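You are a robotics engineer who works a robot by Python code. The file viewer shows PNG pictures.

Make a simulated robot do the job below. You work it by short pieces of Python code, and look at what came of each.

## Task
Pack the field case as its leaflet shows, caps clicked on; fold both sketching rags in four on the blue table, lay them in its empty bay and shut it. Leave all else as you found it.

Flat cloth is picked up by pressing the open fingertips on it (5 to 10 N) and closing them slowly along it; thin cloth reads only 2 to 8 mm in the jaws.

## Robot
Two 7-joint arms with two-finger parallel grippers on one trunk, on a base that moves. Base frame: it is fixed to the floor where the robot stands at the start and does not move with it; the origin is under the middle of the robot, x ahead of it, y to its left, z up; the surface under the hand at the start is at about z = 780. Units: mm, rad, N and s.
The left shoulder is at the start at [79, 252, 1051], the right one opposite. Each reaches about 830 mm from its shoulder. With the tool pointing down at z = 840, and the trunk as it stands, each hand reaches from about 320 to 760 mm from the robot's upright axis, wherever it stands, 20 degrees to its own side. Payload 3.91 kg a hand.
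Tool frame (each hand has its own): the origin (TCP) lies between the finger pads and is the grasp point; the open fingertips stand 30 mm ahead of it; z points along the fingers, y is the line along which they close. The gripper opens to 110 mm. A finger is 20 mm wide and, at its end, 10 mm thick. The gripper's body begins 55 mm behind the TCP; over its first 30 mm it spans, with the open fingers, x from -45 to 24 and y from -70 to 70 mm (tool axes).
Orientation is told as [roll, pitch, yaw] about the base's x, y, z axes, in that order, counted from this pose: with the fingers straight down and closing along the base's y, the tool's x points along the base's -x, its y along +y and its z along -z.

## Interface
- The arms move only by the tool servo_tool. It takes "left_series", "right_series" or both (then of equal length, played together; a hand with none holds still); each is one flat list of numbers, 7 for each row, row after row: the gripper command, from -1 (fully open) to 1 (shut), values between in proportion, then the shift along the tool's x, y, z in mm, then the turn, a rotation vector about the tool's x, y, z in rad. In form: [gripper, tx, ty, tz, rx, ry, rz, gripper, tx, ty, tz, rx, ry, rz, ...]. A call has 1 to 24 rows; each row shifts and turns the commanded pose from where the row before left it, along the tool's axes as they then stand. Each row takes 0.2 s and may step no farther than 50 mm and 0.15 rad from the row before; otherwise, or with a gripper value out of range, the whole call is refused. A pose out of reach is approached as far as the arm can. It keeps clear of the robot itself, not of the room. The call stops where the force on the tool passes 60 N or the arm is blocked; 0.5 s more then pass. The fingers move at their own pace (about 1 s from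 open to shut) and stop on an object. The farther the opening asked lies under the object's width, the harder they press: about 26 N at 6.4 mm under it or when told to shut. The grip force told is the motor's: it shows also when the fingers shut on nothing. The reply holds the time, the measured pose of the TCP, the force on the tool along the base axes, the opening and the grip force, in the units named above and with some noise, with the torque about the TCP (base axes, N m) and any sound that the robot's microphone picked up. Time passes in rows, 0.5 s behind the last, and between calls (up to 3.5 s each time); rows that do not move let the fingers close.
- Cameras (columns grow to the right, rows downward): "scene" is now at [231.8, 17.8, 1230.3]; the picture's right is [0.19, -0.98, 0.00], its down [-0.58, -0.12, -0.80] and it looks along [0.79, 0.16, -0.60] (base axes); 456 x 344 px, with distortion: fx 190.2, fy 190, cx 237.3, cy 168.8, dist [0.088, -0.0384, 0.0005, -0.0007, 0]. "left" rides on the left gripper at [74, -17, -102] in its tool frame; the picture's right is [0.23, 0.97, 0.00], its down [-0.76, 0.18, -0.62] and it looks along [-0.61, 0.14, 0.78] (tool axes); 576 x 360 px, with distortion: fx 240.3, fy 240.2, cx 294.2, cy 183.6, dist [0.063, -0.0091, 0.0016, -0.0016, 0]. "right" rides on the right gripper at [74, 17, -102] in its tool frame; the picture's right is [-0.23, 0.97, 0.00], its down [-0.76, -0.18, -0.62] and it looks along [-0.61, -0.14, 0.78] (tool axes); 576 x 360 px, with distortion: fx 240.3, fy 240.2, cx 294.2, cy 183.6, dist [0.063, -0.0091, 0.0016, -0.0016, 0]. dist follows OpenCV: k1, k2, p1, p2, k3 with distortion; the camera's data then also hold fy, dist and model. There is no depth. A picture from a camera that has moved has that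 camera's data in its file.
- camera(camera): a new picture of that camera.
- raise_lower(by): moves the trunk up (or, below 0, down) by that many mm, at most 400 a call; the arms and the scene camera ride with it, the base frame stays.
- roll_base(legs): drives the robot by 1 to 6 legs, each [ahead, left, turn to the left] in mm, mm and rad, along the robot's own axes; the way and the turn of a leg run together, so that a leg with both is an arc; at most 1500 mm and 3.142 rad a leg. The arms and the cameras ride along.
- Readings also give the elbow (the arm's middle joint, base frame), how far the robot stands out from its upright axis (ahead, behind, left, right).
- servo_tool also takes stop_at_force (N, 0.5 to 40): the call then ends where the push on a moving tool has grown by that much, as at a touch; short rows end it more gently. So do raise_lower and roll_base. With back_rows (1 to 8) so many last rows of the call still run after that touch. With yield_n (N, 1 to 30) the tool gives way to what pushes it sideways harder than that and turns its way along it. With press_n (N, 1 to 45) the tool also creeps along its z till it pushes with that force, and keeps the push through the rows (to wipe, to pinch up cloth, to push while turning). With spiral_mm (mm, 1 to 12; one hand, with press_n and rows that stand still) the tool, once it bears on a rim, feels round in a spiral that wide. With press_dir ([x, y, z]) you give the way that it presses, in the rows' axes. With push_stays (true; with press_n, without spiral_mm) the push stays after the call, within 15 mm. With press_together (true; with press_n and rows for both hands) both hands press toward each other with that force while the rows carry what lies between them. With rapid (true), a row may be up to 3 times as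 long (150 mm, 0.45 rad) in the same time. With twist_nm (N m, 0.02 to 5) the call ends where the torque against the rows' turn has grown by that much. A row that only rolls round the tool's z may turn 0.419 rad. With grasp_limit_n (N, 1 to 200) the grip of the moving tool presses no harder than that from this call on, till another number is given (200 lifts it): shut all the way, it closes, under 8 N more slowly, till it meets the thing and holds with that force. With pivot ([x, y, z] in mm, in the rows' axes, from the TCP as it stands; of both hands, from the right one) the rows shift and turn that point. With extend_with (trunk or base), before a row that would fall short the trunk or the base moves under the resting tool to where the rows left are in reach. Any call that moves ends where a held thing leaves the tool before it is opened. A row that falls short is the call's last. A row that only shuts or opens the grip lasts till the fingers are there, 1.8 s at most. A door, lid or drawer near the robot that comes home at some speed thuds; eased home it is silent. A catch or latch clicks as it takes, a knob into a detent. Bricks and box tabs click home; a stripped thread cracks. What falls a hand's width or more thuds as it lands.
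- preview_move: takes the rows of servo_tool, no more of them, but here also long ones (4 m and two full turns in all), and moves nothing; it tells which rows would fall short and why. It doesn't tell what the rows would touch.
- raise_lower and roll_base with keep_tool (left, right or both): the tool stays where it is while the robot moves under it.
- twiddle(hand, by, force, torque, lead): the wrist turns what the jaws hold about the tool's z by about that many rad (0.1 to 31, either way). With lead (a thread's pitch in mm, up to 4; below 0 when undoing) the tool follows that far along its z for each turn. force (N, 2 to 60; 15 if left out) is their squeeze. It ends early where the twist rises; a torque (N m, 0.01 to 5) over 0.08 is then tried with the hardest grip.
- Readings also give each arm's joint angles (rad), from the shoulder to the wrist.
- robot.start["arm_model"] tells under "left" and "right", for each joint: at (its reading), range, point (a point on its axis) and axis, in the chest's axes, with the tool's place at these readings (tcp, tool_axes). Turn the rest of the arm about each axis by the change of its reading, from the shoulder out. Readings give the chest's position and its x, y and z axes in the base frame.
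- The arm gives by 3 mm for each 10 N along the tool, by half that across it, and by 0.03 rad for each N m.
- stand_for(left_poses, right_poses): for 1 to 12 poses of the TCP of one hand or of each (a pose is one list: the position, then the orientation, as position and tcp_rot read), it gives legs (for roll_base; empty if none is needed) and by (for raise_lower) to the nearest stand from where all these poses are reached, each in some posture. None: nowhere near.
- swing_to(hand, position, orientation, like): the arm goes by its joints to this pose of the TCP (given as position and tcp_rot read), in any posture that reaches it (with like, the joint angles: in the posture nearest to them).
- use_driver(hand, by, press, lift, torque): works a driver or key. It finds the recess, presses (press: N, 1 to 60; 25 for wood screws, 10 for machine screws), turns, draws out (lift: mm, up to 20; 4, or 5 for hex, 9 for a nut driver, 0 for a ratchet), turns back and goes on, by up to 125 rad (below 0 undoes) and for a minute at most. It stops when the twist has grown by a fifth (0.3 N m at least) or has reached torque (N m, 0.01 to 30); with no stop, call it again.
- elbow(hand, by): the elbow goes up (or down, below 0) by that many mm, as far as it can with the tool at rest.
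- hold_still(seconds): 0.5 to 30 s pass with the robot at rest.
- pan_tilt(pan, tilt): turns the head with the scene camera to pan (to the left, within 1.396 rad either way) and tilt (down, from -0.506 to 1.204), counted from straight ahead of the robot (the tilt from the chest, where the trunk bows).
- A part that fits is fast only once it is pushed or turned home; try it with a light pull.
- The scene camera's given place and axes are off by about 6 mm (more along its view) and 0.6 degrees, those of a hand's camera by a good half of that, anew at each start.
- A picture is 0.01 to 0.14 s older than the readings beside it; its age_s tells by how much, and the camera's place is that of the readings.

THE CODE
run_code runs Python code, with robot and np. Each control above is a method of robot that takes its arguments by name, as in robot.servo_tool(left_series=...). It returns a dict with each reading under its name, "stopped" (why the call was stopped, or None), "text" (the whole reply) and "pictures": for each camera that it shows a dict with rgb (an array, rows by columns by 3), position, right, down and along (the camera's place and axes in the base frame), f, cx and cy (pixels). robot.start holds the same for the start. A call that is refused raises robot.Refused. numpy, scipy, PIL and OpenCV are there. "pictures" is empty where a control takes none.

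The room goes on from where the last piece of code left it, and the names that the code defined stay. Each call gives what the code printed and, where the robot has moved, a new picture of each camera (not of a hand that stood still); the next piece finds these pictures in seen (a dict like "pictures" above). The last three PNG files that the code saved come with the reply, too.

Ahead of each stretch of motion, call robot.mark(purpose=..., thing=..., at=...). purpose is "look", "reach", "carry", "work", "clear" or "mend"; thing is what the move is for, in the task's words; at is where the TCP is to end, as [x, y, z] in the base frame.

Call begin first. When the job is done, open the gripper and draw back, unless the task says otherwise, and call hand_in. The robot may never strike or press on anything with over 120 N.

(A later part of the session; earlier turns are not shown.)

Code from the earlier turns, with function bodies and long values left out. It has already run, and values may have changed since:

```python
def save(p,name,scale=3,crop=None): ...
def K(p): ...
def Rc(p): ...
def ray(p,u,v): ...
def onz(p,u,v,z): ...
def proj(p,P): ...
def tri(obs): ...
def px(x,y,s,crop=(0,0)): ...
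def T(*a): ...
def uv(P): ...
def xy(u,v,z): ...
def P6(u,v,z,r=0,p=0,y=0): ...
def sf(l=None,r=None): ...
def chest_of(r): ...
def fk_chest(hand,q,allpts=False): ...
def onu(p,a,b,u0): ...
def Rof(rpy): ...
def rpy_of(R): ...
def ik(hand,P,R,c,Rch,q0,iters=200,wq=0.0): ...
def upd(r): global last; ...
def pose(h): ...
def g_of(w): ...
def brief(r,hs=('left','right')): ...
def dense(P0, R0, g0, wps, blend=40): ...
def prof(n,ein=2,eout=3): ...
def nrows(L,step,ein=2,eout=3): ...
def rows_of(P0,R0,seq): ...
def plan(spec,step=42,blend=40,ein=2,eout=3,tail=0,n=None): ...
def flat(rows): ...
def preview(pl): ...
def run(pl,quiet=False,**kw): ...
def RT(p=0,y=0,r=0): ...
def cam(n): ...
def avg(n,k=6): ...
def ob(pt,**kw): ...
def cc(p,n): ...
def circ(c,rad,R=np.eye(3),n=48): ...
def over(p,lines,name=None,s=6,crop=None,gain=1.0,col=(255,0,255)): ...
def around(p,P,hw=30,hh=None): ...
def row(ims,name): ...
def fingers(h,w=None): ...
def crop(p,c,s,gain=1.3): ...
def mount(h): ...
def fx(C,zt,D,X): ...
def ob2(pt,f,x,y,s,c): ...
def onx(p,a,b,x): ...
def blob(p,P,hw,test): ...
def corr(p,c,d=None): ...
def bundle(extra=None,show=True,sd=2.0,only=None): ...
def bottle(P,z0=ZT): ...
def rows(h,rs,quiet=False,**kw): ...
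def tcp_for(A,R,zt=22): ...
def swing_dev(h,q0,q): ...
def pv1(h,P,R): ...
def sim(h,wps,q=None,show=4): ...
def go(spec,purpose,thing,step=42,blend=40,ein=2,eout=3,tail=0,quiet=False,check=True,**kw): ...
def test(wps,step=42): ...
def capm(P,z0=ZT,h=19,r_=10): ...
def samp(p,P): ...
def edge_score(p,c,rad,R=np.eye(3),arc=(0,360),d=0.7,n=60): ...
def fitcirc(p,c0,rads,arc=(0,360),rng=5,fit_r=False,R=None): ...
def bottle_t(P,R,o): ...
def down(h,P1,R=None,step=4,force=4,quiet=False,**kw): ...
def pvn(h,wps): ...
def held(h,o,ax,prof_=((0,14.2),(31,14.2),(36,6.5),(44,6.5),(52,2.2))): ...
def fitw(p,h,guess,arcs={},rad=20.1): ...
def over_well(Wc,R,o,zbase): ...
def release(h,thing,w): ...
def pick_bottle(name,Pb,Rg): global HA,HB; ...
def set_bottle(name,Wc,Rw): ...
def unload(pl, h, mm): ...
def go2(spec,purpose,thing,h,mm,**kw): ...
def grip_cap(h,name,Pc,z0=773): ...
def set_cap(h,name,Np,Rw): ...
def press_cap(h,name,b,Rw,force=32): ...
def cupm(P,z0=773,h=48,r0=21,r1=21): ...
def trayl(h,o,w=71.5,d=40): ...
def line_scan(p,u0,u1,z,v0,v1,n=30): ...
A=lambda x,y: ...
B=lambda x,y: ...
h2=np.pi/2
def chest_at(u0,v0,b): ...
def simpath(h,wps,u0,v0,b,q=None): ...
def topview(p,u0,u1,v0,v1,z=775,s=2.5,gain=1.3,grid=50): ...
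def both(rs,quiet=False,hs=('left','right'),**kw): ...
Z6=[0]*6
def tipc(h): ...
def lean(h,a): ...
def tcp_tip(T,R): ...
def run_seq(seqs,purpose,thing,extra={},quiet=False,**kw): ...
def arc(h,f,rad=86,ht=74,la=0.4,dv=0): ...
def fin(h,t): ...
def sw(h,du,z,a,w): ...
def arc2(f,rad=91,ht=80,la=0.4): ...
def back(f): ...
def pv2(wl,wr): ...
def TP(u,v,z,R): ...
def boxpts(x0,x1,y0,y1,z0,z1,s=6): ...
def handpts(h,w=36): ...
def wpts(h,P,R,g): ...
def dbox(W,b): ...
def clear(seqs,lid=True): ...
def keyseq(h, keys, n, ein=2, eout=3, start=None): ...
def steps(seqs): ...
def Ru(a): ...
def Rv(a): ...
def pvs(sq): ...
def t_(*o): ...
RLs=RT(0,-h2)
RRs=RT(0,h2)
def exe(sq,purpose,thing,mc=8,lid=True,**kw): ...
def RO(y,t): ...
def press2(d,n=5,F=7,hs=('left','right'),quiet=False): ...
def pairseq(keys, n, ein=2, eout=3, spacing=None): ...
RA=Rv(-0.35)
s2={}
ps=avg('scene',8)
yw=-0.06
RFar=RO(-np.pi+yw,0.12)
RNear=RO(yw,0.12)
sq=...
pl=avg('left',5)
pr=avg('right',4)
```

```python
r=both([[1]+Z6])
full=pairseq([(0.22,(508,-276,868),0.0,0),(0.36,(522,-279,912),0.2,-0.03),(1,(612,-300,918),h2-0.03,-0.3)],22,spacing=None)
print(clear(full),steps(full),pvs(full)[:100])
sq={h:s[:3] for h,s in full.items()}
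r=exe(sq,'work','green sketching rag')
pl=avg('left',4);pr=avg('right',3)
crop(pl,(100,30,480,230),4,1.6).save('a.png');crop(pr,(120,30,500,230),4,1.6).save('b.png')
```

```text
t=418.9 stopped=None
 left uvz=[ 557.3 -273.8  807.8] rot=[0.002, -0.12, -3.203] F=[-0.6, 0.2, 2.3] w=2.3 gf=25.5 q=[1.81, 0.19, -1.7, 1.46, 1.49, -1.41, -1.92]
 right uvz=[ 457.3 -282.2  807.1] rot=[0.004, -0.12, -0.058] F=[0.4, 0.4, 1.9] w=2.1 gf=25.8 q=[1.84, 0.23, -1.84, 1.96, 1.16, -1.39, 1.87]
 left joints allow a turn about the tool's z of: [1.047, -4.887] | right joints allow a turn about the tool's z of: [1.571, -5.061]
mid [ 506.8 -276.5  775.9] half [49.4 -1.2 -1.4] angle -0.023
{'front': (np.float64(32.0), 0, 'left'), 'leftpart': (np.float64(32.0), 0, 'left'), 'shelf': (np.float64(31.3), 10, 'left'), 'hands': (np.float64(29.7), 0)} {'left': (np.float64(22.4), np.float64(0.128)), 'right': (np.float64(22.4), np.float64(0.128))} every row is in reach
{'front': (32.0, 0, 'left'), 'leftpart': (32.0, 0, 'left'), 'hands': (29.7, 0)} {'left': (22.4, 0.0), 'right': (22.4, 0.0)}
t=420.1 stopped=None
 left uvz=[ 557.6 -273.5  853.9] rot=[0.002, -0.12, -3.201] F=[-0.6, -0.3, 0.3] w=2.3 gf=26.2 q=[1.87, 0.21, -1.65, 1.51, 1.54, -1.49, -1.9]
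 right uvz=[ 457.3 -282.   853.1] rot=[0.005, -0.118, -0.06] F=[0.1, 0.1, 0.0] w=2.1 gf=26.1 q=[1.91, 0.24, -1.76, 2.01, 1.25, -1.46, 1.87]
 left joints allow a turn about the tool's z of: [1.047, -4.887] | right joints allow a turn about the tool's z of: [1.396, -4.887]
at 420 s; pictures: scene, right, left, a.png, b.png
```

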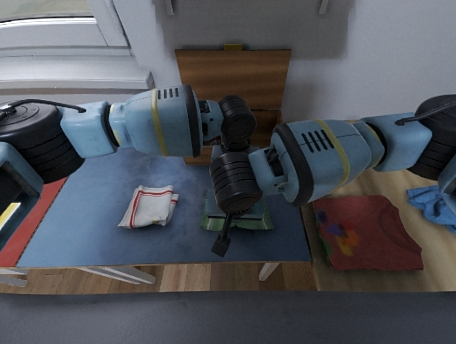

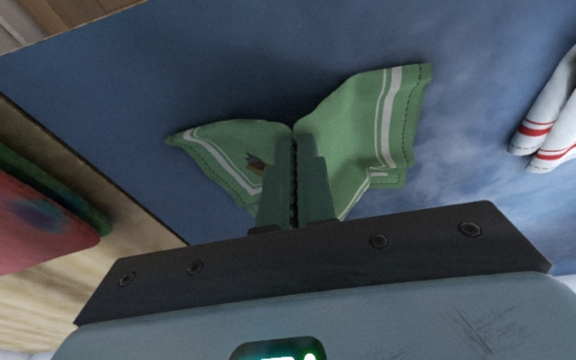

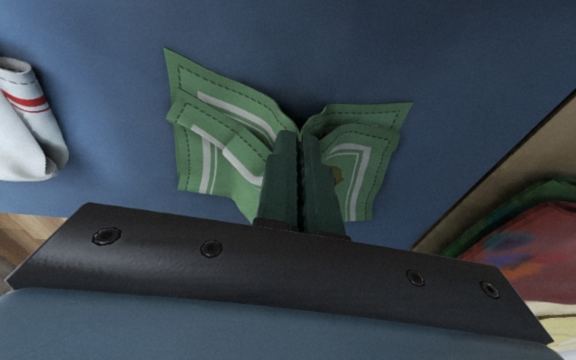

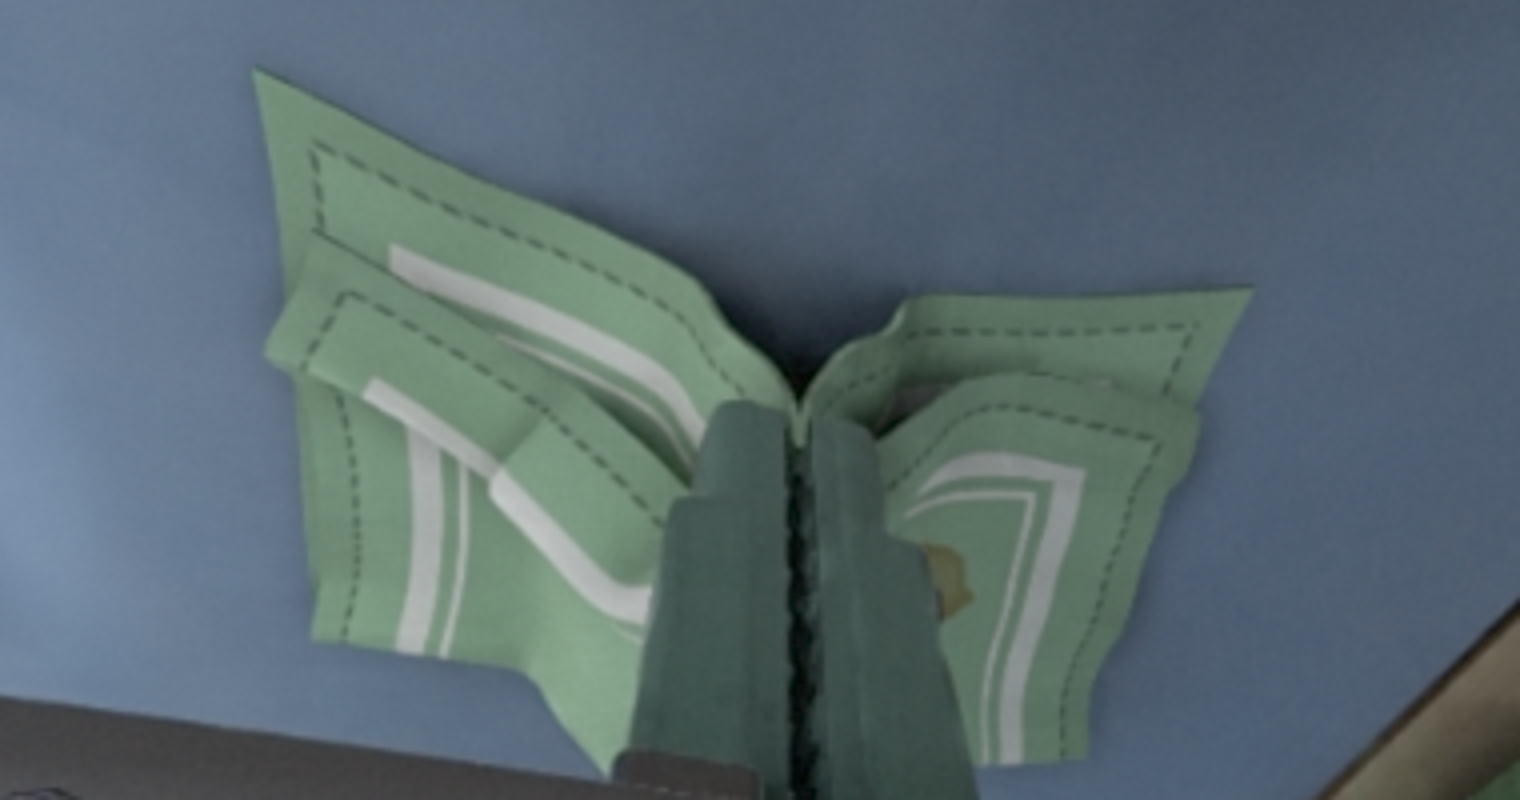

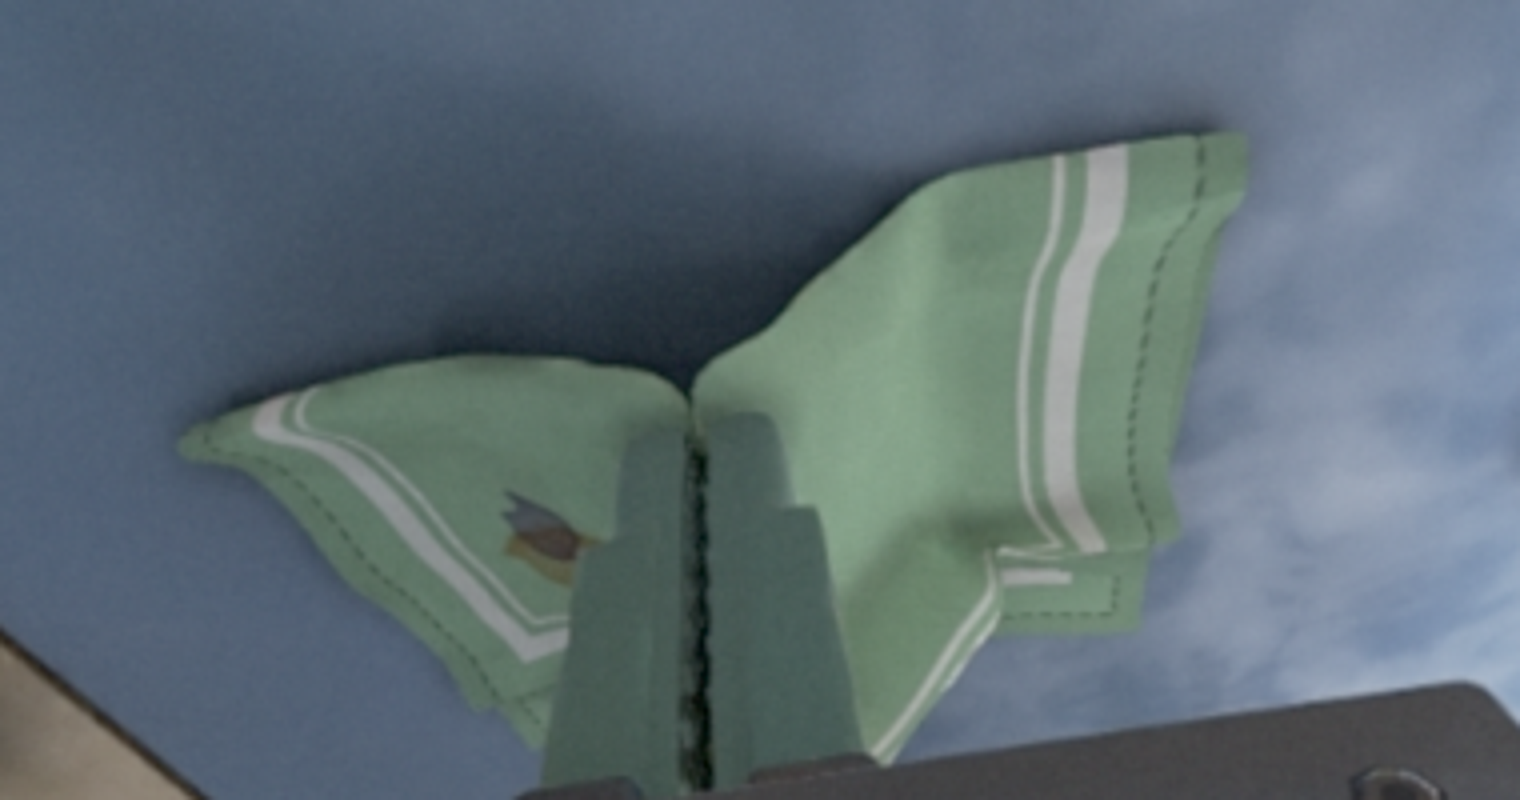

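```python
sq={h:s[3:] for h,s in full.items()}
r=exe(sq,'work','green sketching rag')
ps=avg('scene',6);pl=avg('left',3);pr=avg('right',3)
crop(ps,(170,90,320,220),8,1.5).save('a.png');crop(pl,(170,20,430,220),5,1.5).save('b.png');crop(pr,(170,20,430,220),5,1.6).save('c.png')
```

```text
{'shelf': (31.3, 7, 'left'), 'hands': (29.7, 0)} {'left': (21.2, 0.128), 'right': (21.3, 0.128)}
t=424.4 stopped=None
 left uvz=[ 603.5 -243.1  948.2] rot=[0.3, -0.087, -1.697] F=[0.4, -1.0, 0.5] w=2.3 gf=25.6 q=[2.01, 0.41, -1.57, 1.8, 1.28, -1.4, -0.27]
 right uvz=[ 604.3 -359.4  947.6] rot=[-0.302, -0.143, 1.529] F=[-0.7, 1.2, 0.1] w=2.1 gf=25.6 q=[2.13, 0.52, -1.72, 1.88, 1.33, -1.26, -0.1]
 left joints allow a turn about the tool's z of: [2.793, -3.665] | right joints allow a turn about the tool's z of: [3.142, -2.967]
at 424 s; pictures: scene, right, left, a.png, b.png, c.png
```

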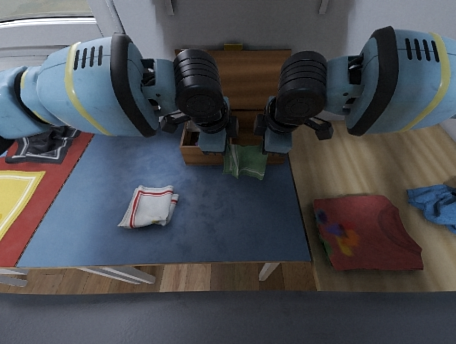

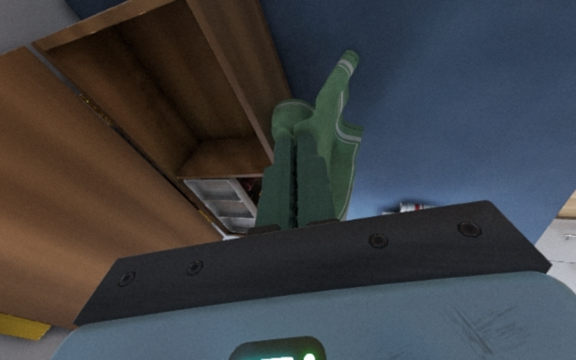

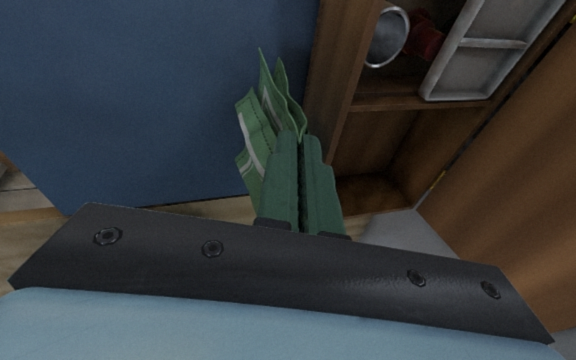

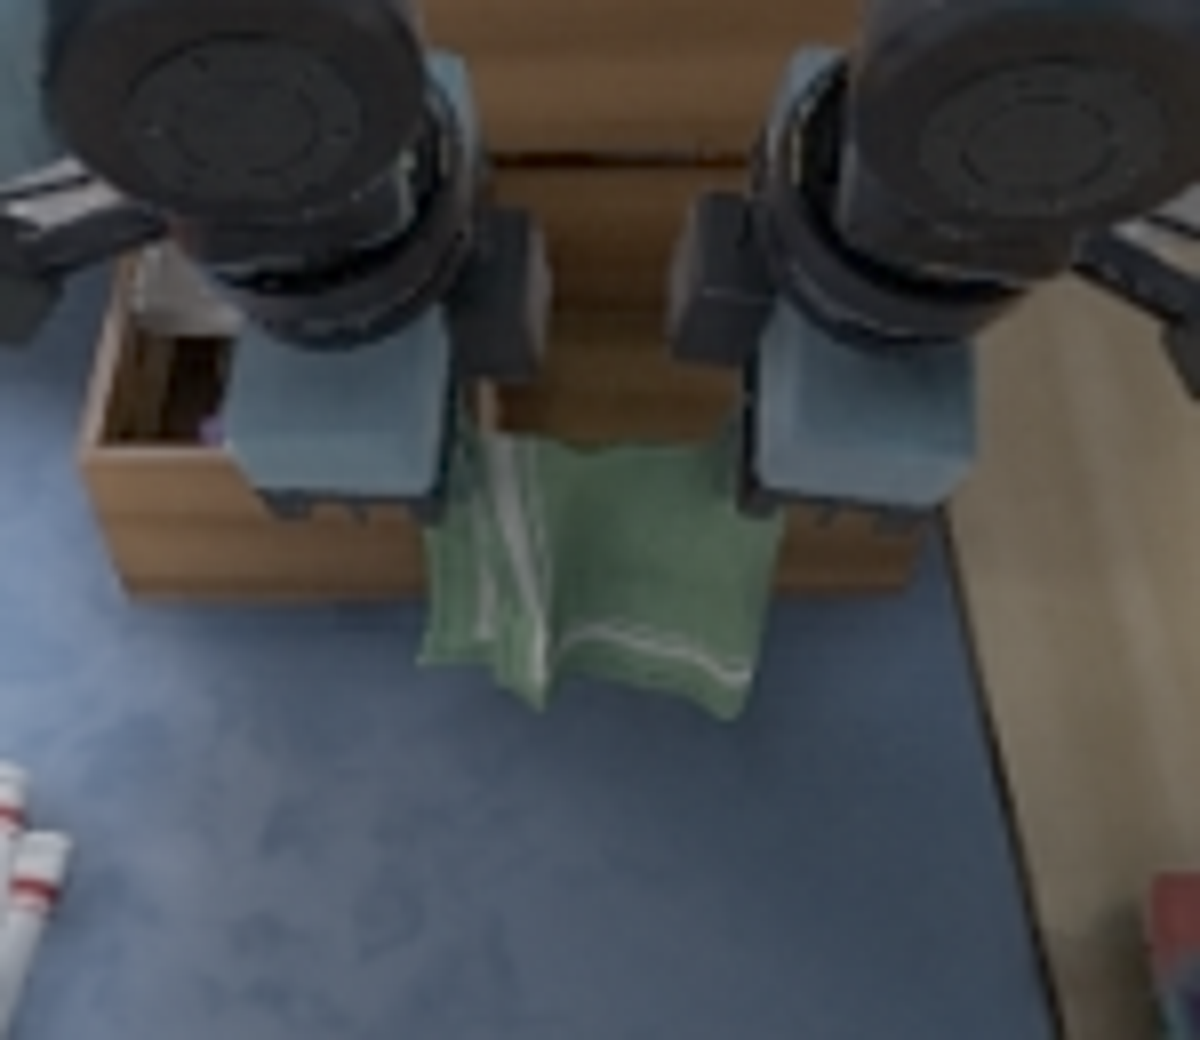

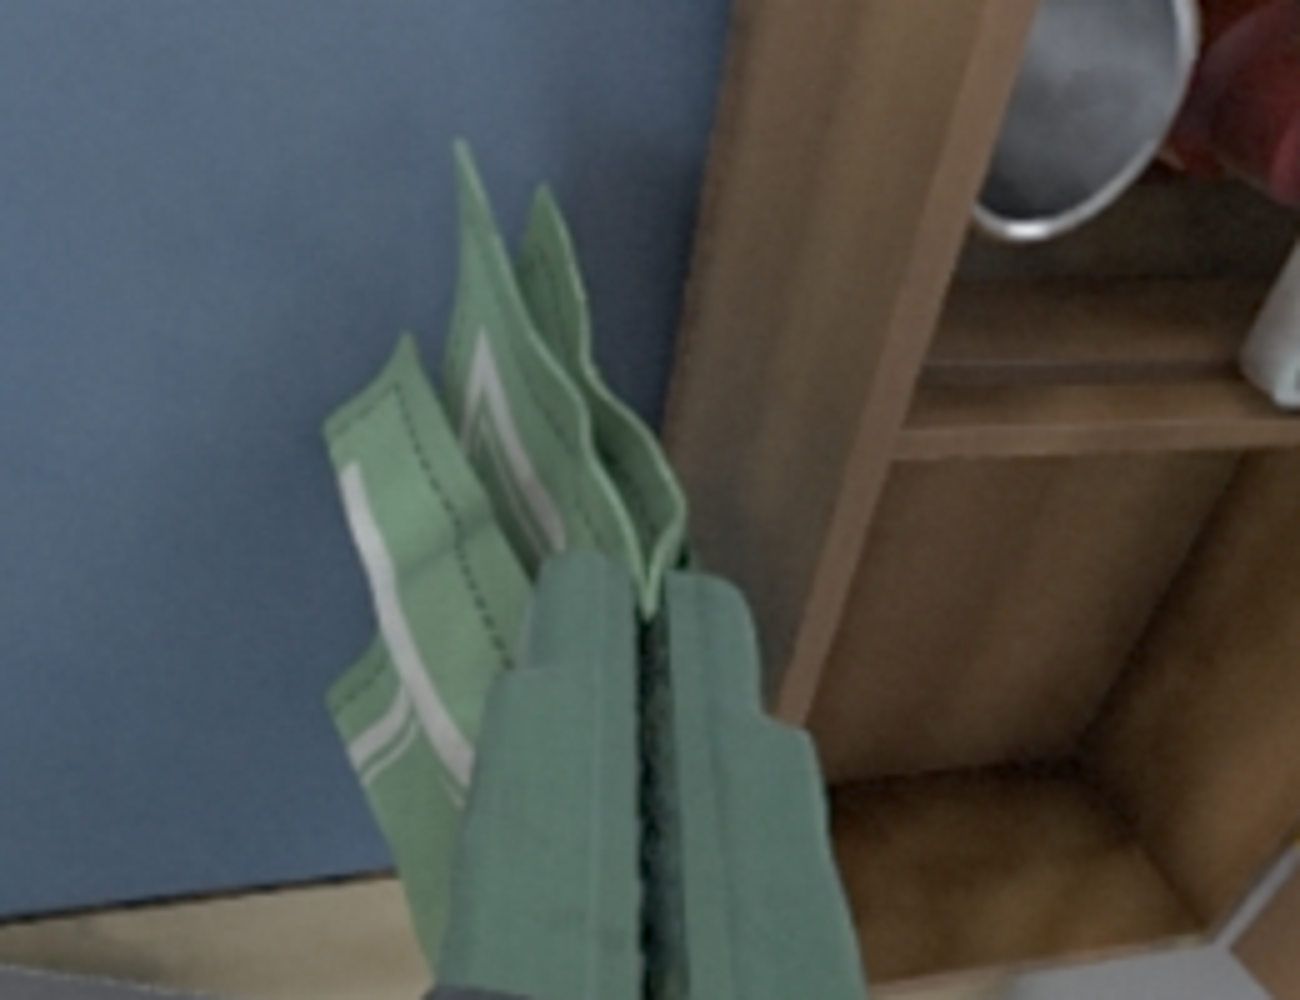

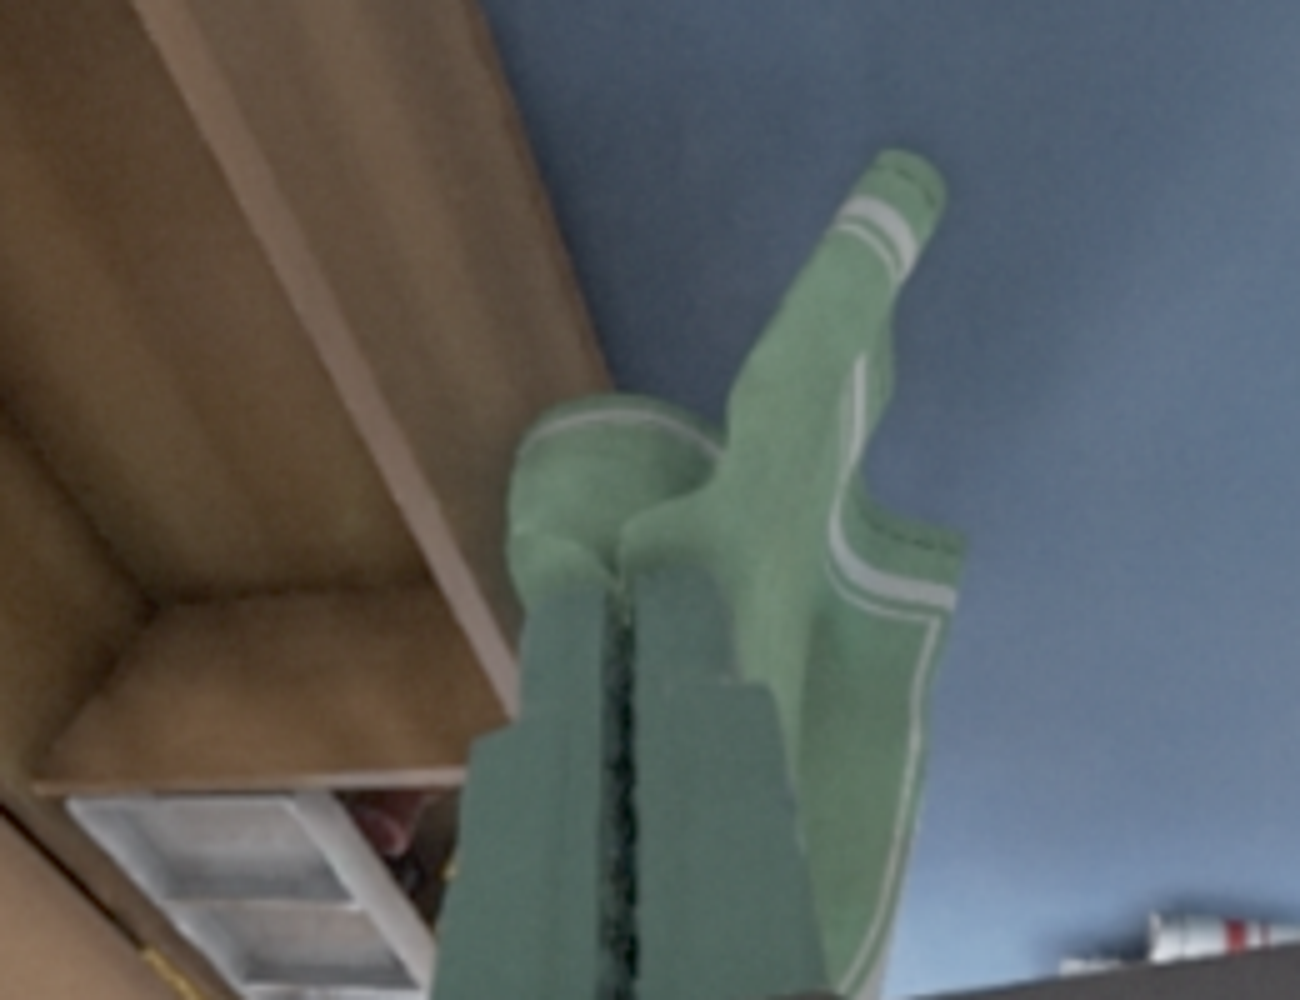

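```python
sq=pairseq([(0.25,(598,-300,880),0.01,0),(1,(468,-320,786.5),0.04,-0.03)],11,ein=2,eout=3,spacing=96)
r=exe(sq,'work','green sketching rag')
ps=avg('scene',4);pl=avg('left',3);pr=avg('right',3)
crop(pl,(200,20,500,220),4.5,1.5).save('b.png');crop(pr,(80,20,380,220),4.5,1.6).save('c.png')
```

```text
mid [ 612.2 -299.7  917.7] half [ 2.3 49.  -1.6] angle 1.524
{'hands': (26.9, 3)} {'left': (28.9, 0.008), 'right': (28.5, 0.008)}
t=427.5 stopped=None
 left uvz=[ 455.9 -265.7  816.5] rot=[0.333, -0.087, -1.66] F=[-0.2, -1.0, 0.7] w=2.3 gf=25.7 q=[1.76, 0.34, -1.8, 2.15, 0.82, -1.44, 0.26]
 right uvz=[ 460.3 -379.2  817.2] rot=[-0.332, -0.143, 1.569] F=[-0.4, 1.2, 0.2] w=2.1 gf=26.2 q=[1.87, 0.61, -1.95, 2.3, 0.78, -1.27, 0.33]
 left joints allow a turn about the tool's z of: [3.665, -4.014] | right joints allow a turn about the tool's z of: [4.189, -3.84]
at 427 s; pictures: scene, right, left, b.png, c.png
```

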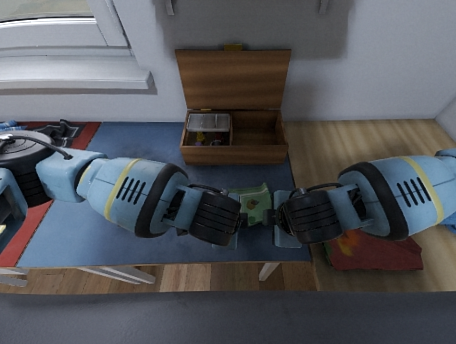

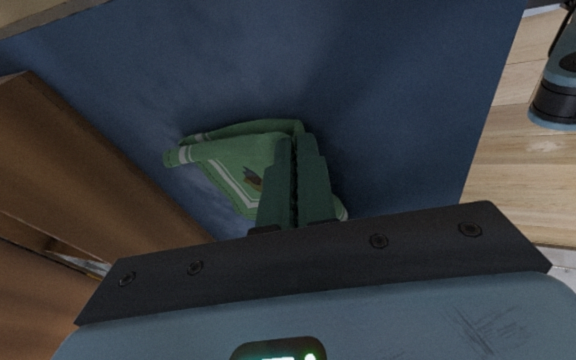

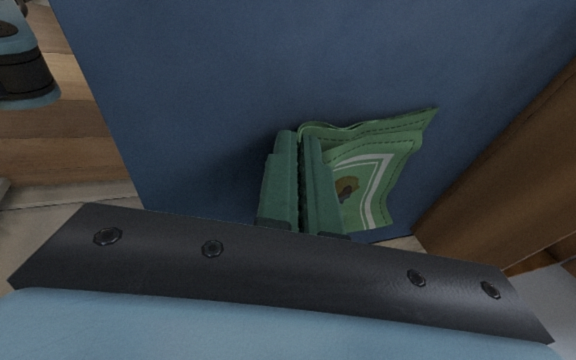

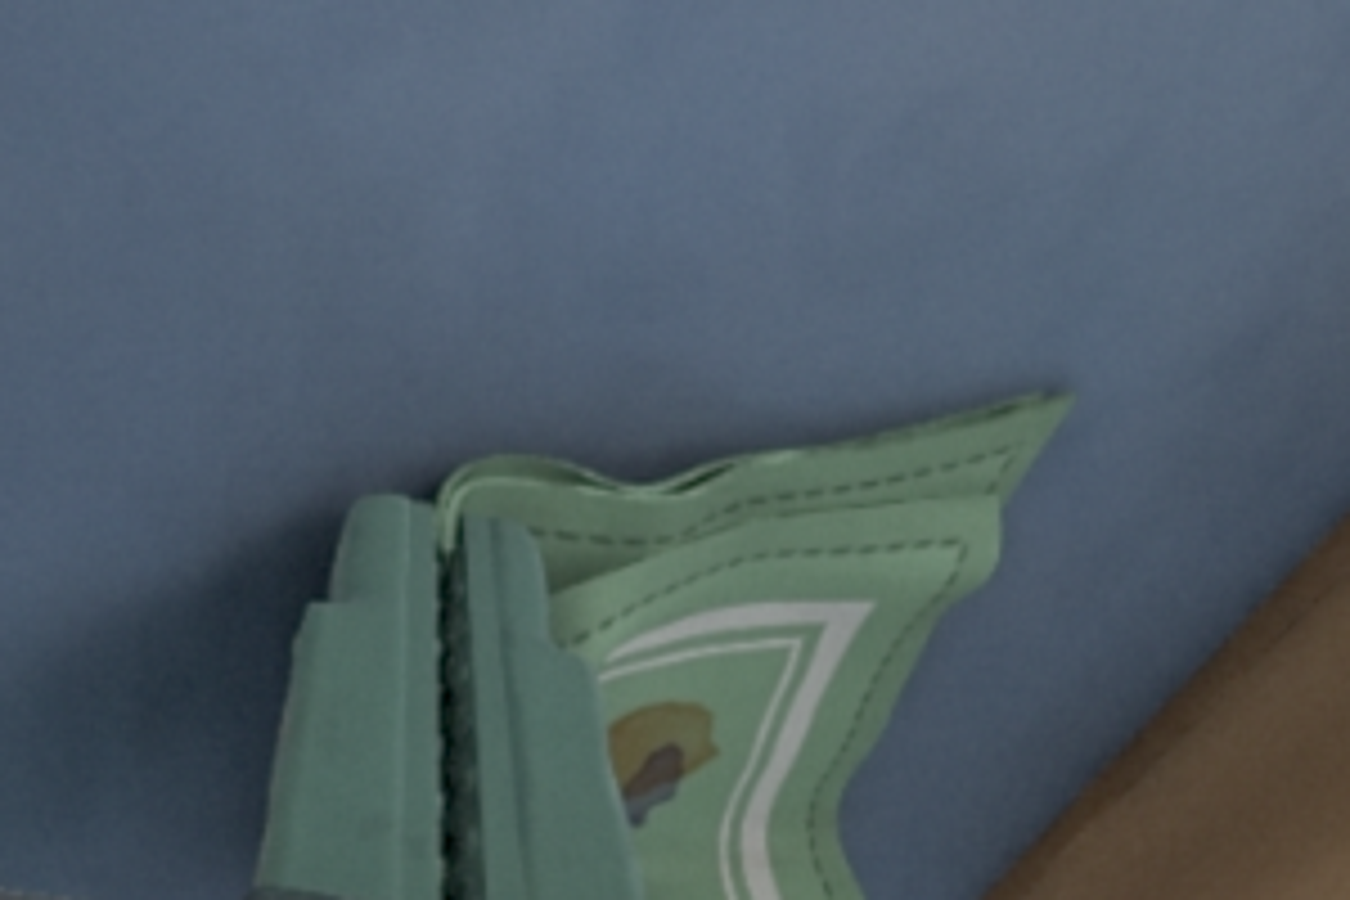

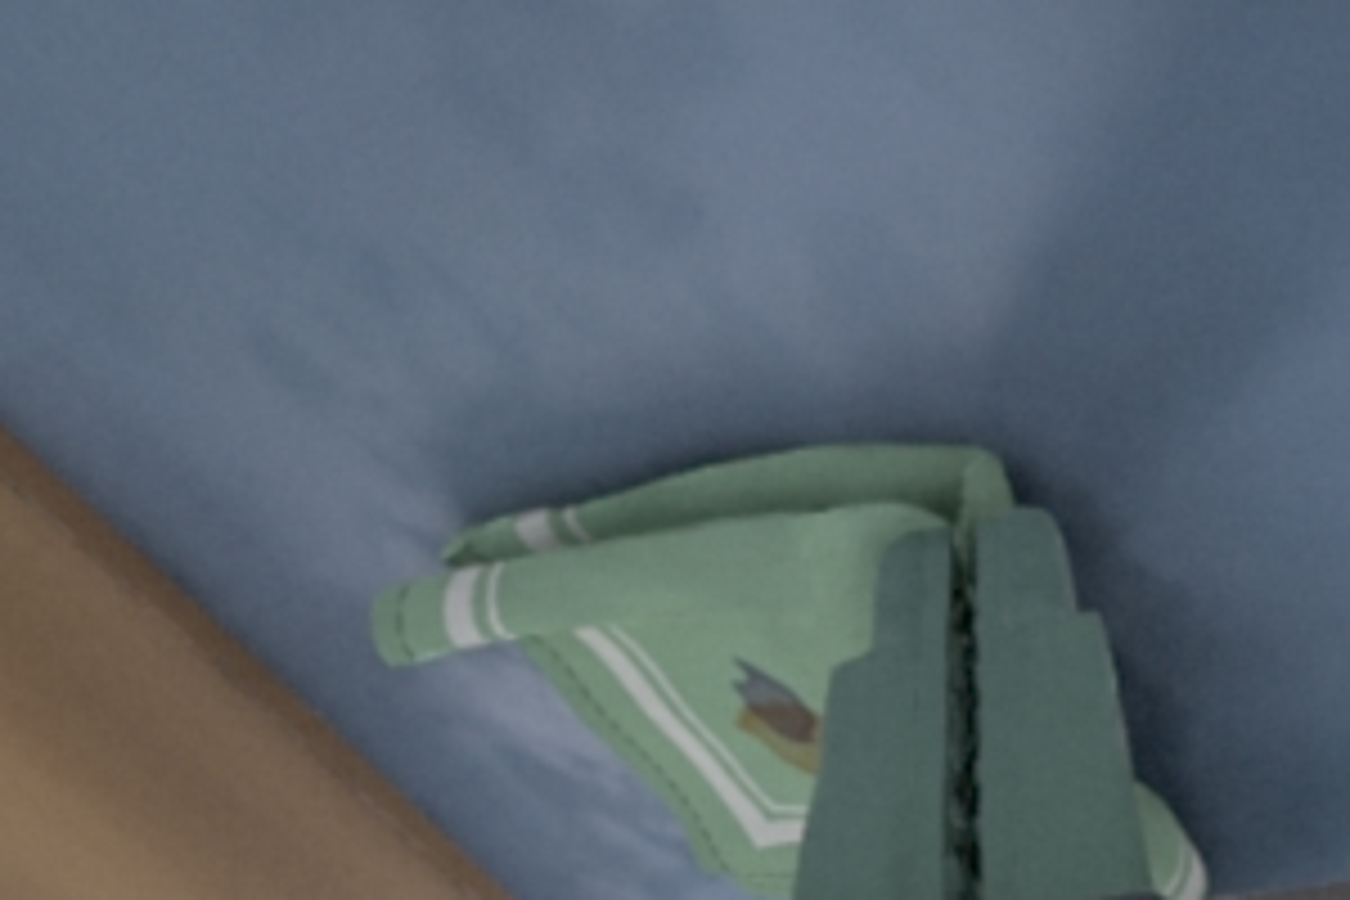

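```python
s2={}
for h,k,Rn in (('left',1,RO(-h2,0.25)),('right',-1,RO(h2,0.25))):
    u,v,z=uv(tipc(h));P,R=pose(h);s2[h]=[(P+[0,0,2],R,g_of(18)),(P+[0,0,5],R,g_of(36))]
    s2[h]+=keyseq(h,[(0.5,(u-9,v+k*4,z+32),R,38),(1,(u+4,v+k*28,z+48),Rn,40)],7,ein=1,eout=2,start=s2[h][-1])
r=exe(s2,'clear','green sketching rag')
ps=avg('scene',10);pl=avg('left',4);pr=avg('right',4)
row([topview(cc(ps,'scene'),420,620,-420,-220,z=779,s=4,gain=1.4),topview(cc(ps,'scene'),420,620,-140,60,z=779,s=4,gain=1.0)],'a.png')
crop(pl,(200,20,500,220),4.5,1.5).save('b.png');crop(pr,(80,20,380,220),4.5,1.6).save('c.png')
```

```text
{'hands': (26.7, 0)} {'left': (14.5, 0.134), 'right': (14.4, 0.127)}
t=429.8 stopped=None
 left uvz=[ 469.8 -234.   866.1] rot=[0.0, -0.253, -1.564] F=[0.1, -0.2, 0.1] w=39.3 gf=0.1 q=[1.78, 0.55, -1.58, 2.11, 1.31, -1.31, -0.0]
 right uvz=[ 474.9 -410.2  866. ] rot=[0.002, -0.25, 1.571] F=[-0.1, 0.5, 0.1] w=39.1 gf=0.1 q=[2.0, 0.79, -1.83, 2.19, 1.42, -1.11, -0.16]
 left joints allow a turn about the tool's z of: [2.967, -3.316] | right joints allow a turn about the tool's z of: [3.142, -2.793]
at 430 s; pictures: scene, right, left, a.png, b.png, c.png
```

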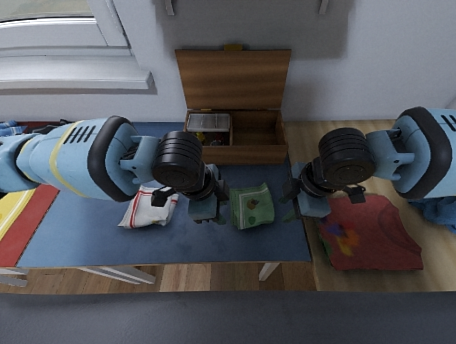

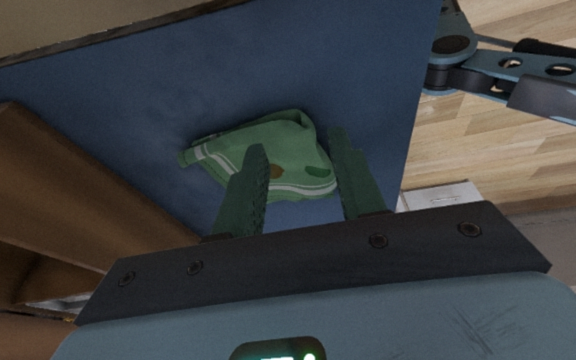

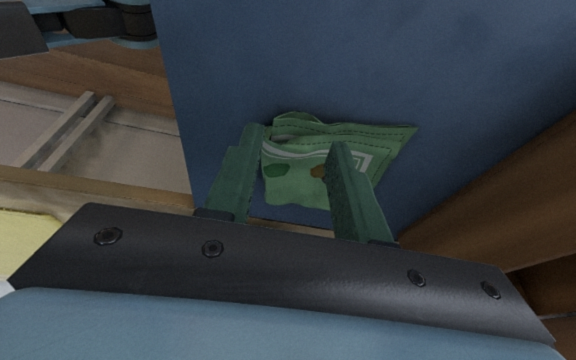

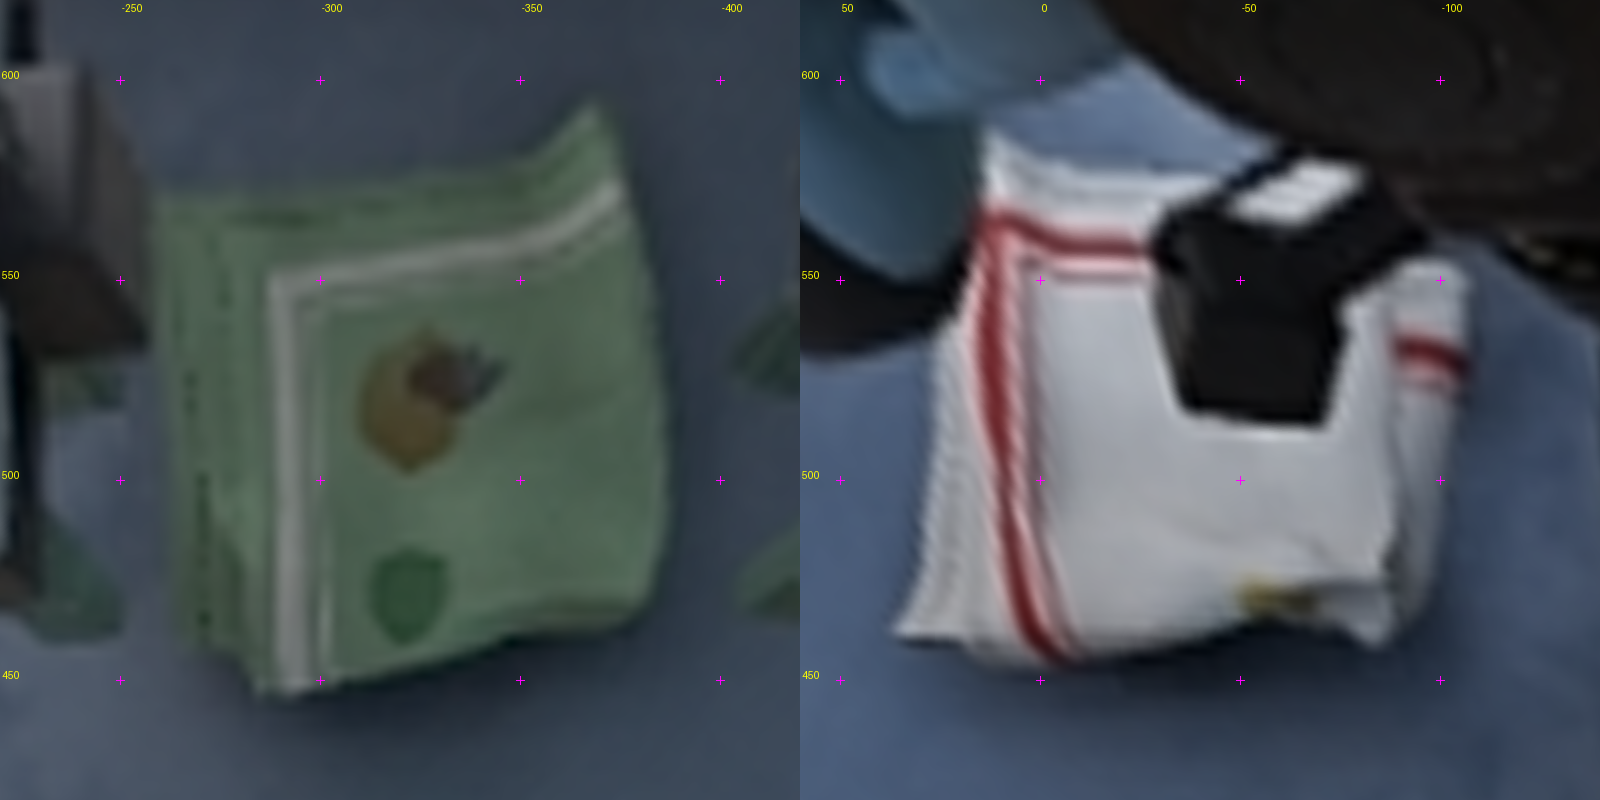

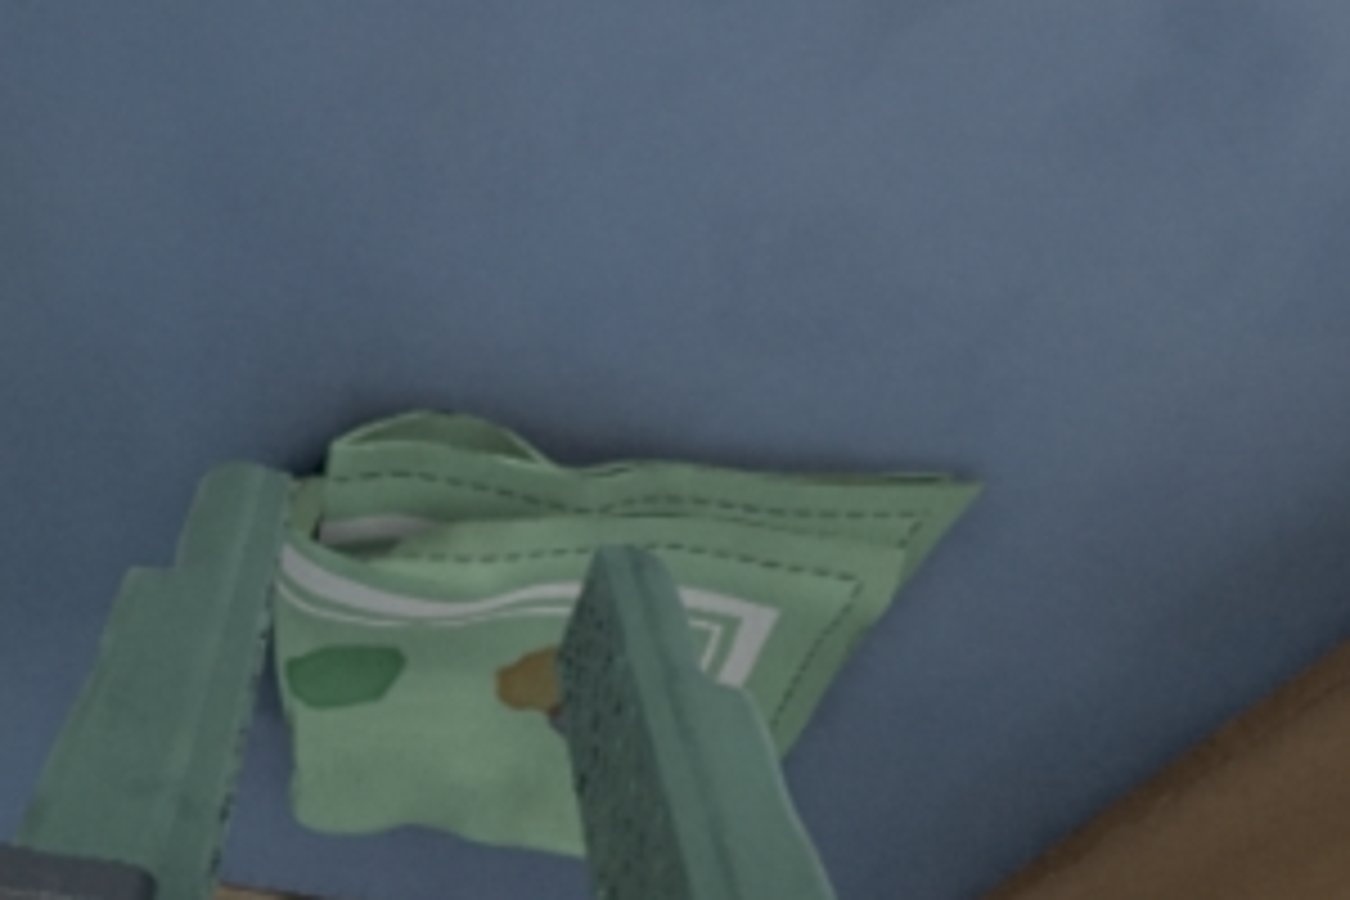

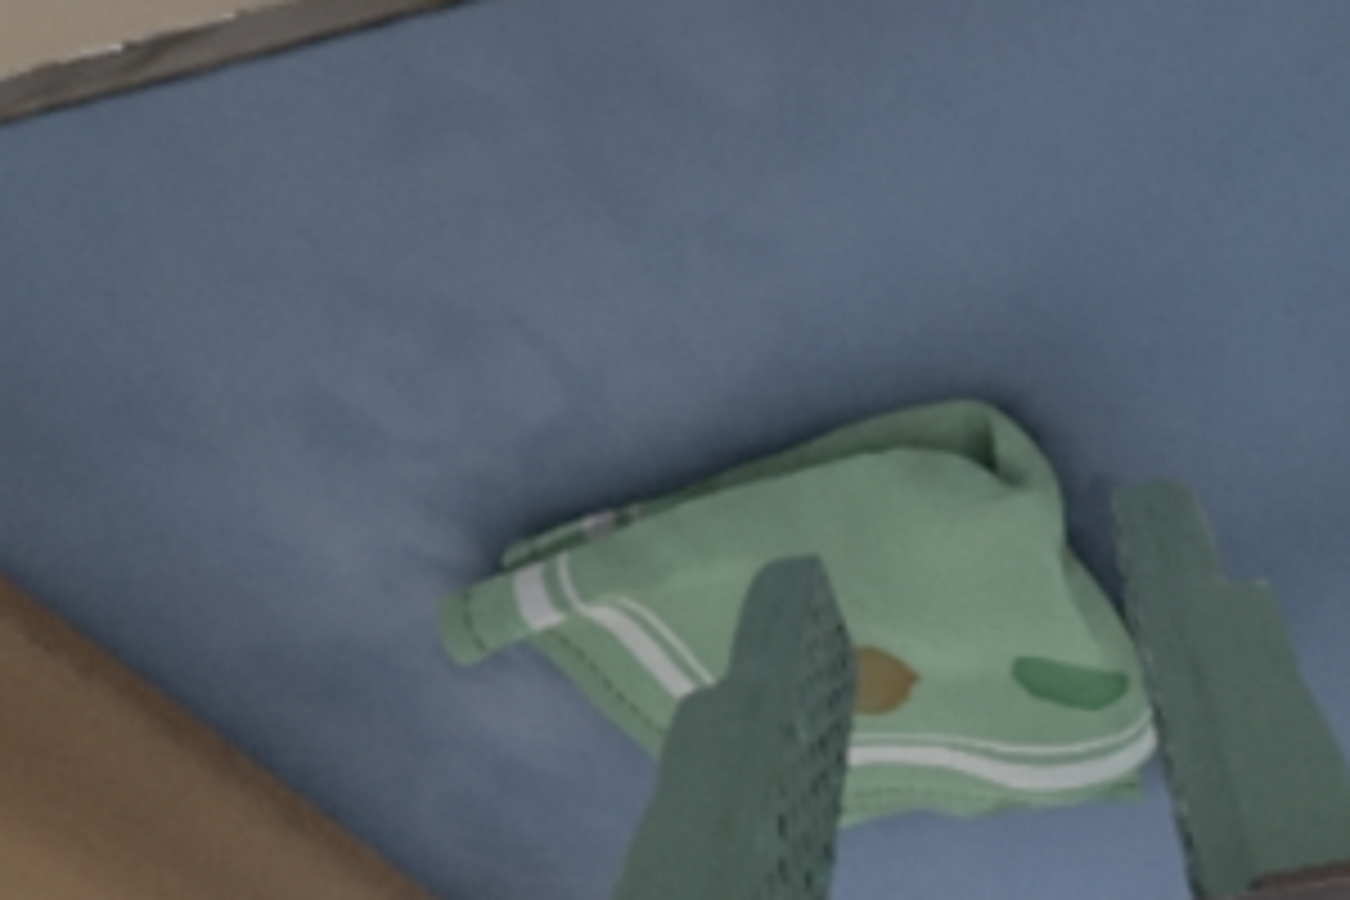

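```python
Sx=cc(ps,'scene')
topview(Sx,640,880,-480,-90,z=859,s=3.5,gain=1.5).save('a.png')
row([topview(cc(pl,'left'),430,540,-330,-230,z=786,s=7,gain=1.6),topview(cc(pr,'right'),430,540,-420,-320,z=786,s=7,gain=1.7)],'b.png')
Lx,Rx=cc(pl,'left'),cc(pr,'right')
print('inner spine corner',t_((Lx,*px(332,442,4.5,(200,20))),(Rx,*px(1142,798,4.5,(80,20)))))
print('green spot',t_((Lx,*px(345,676,4.5,(200,20))),(Rx,*px(1070,683,4.5,(80,20)))))
crop(pl,(245,95,345,165),13,1.7).save('c.png')
```

```text
inner spine corner (array([ 455.7, -264.4,  787.2]), [1.1, 1.1])
green spot (array([ 467.6, -321.5,  790.9]), [0.4, 0.4])
at 430 s; pictures: a.png, b.png, c.png
```

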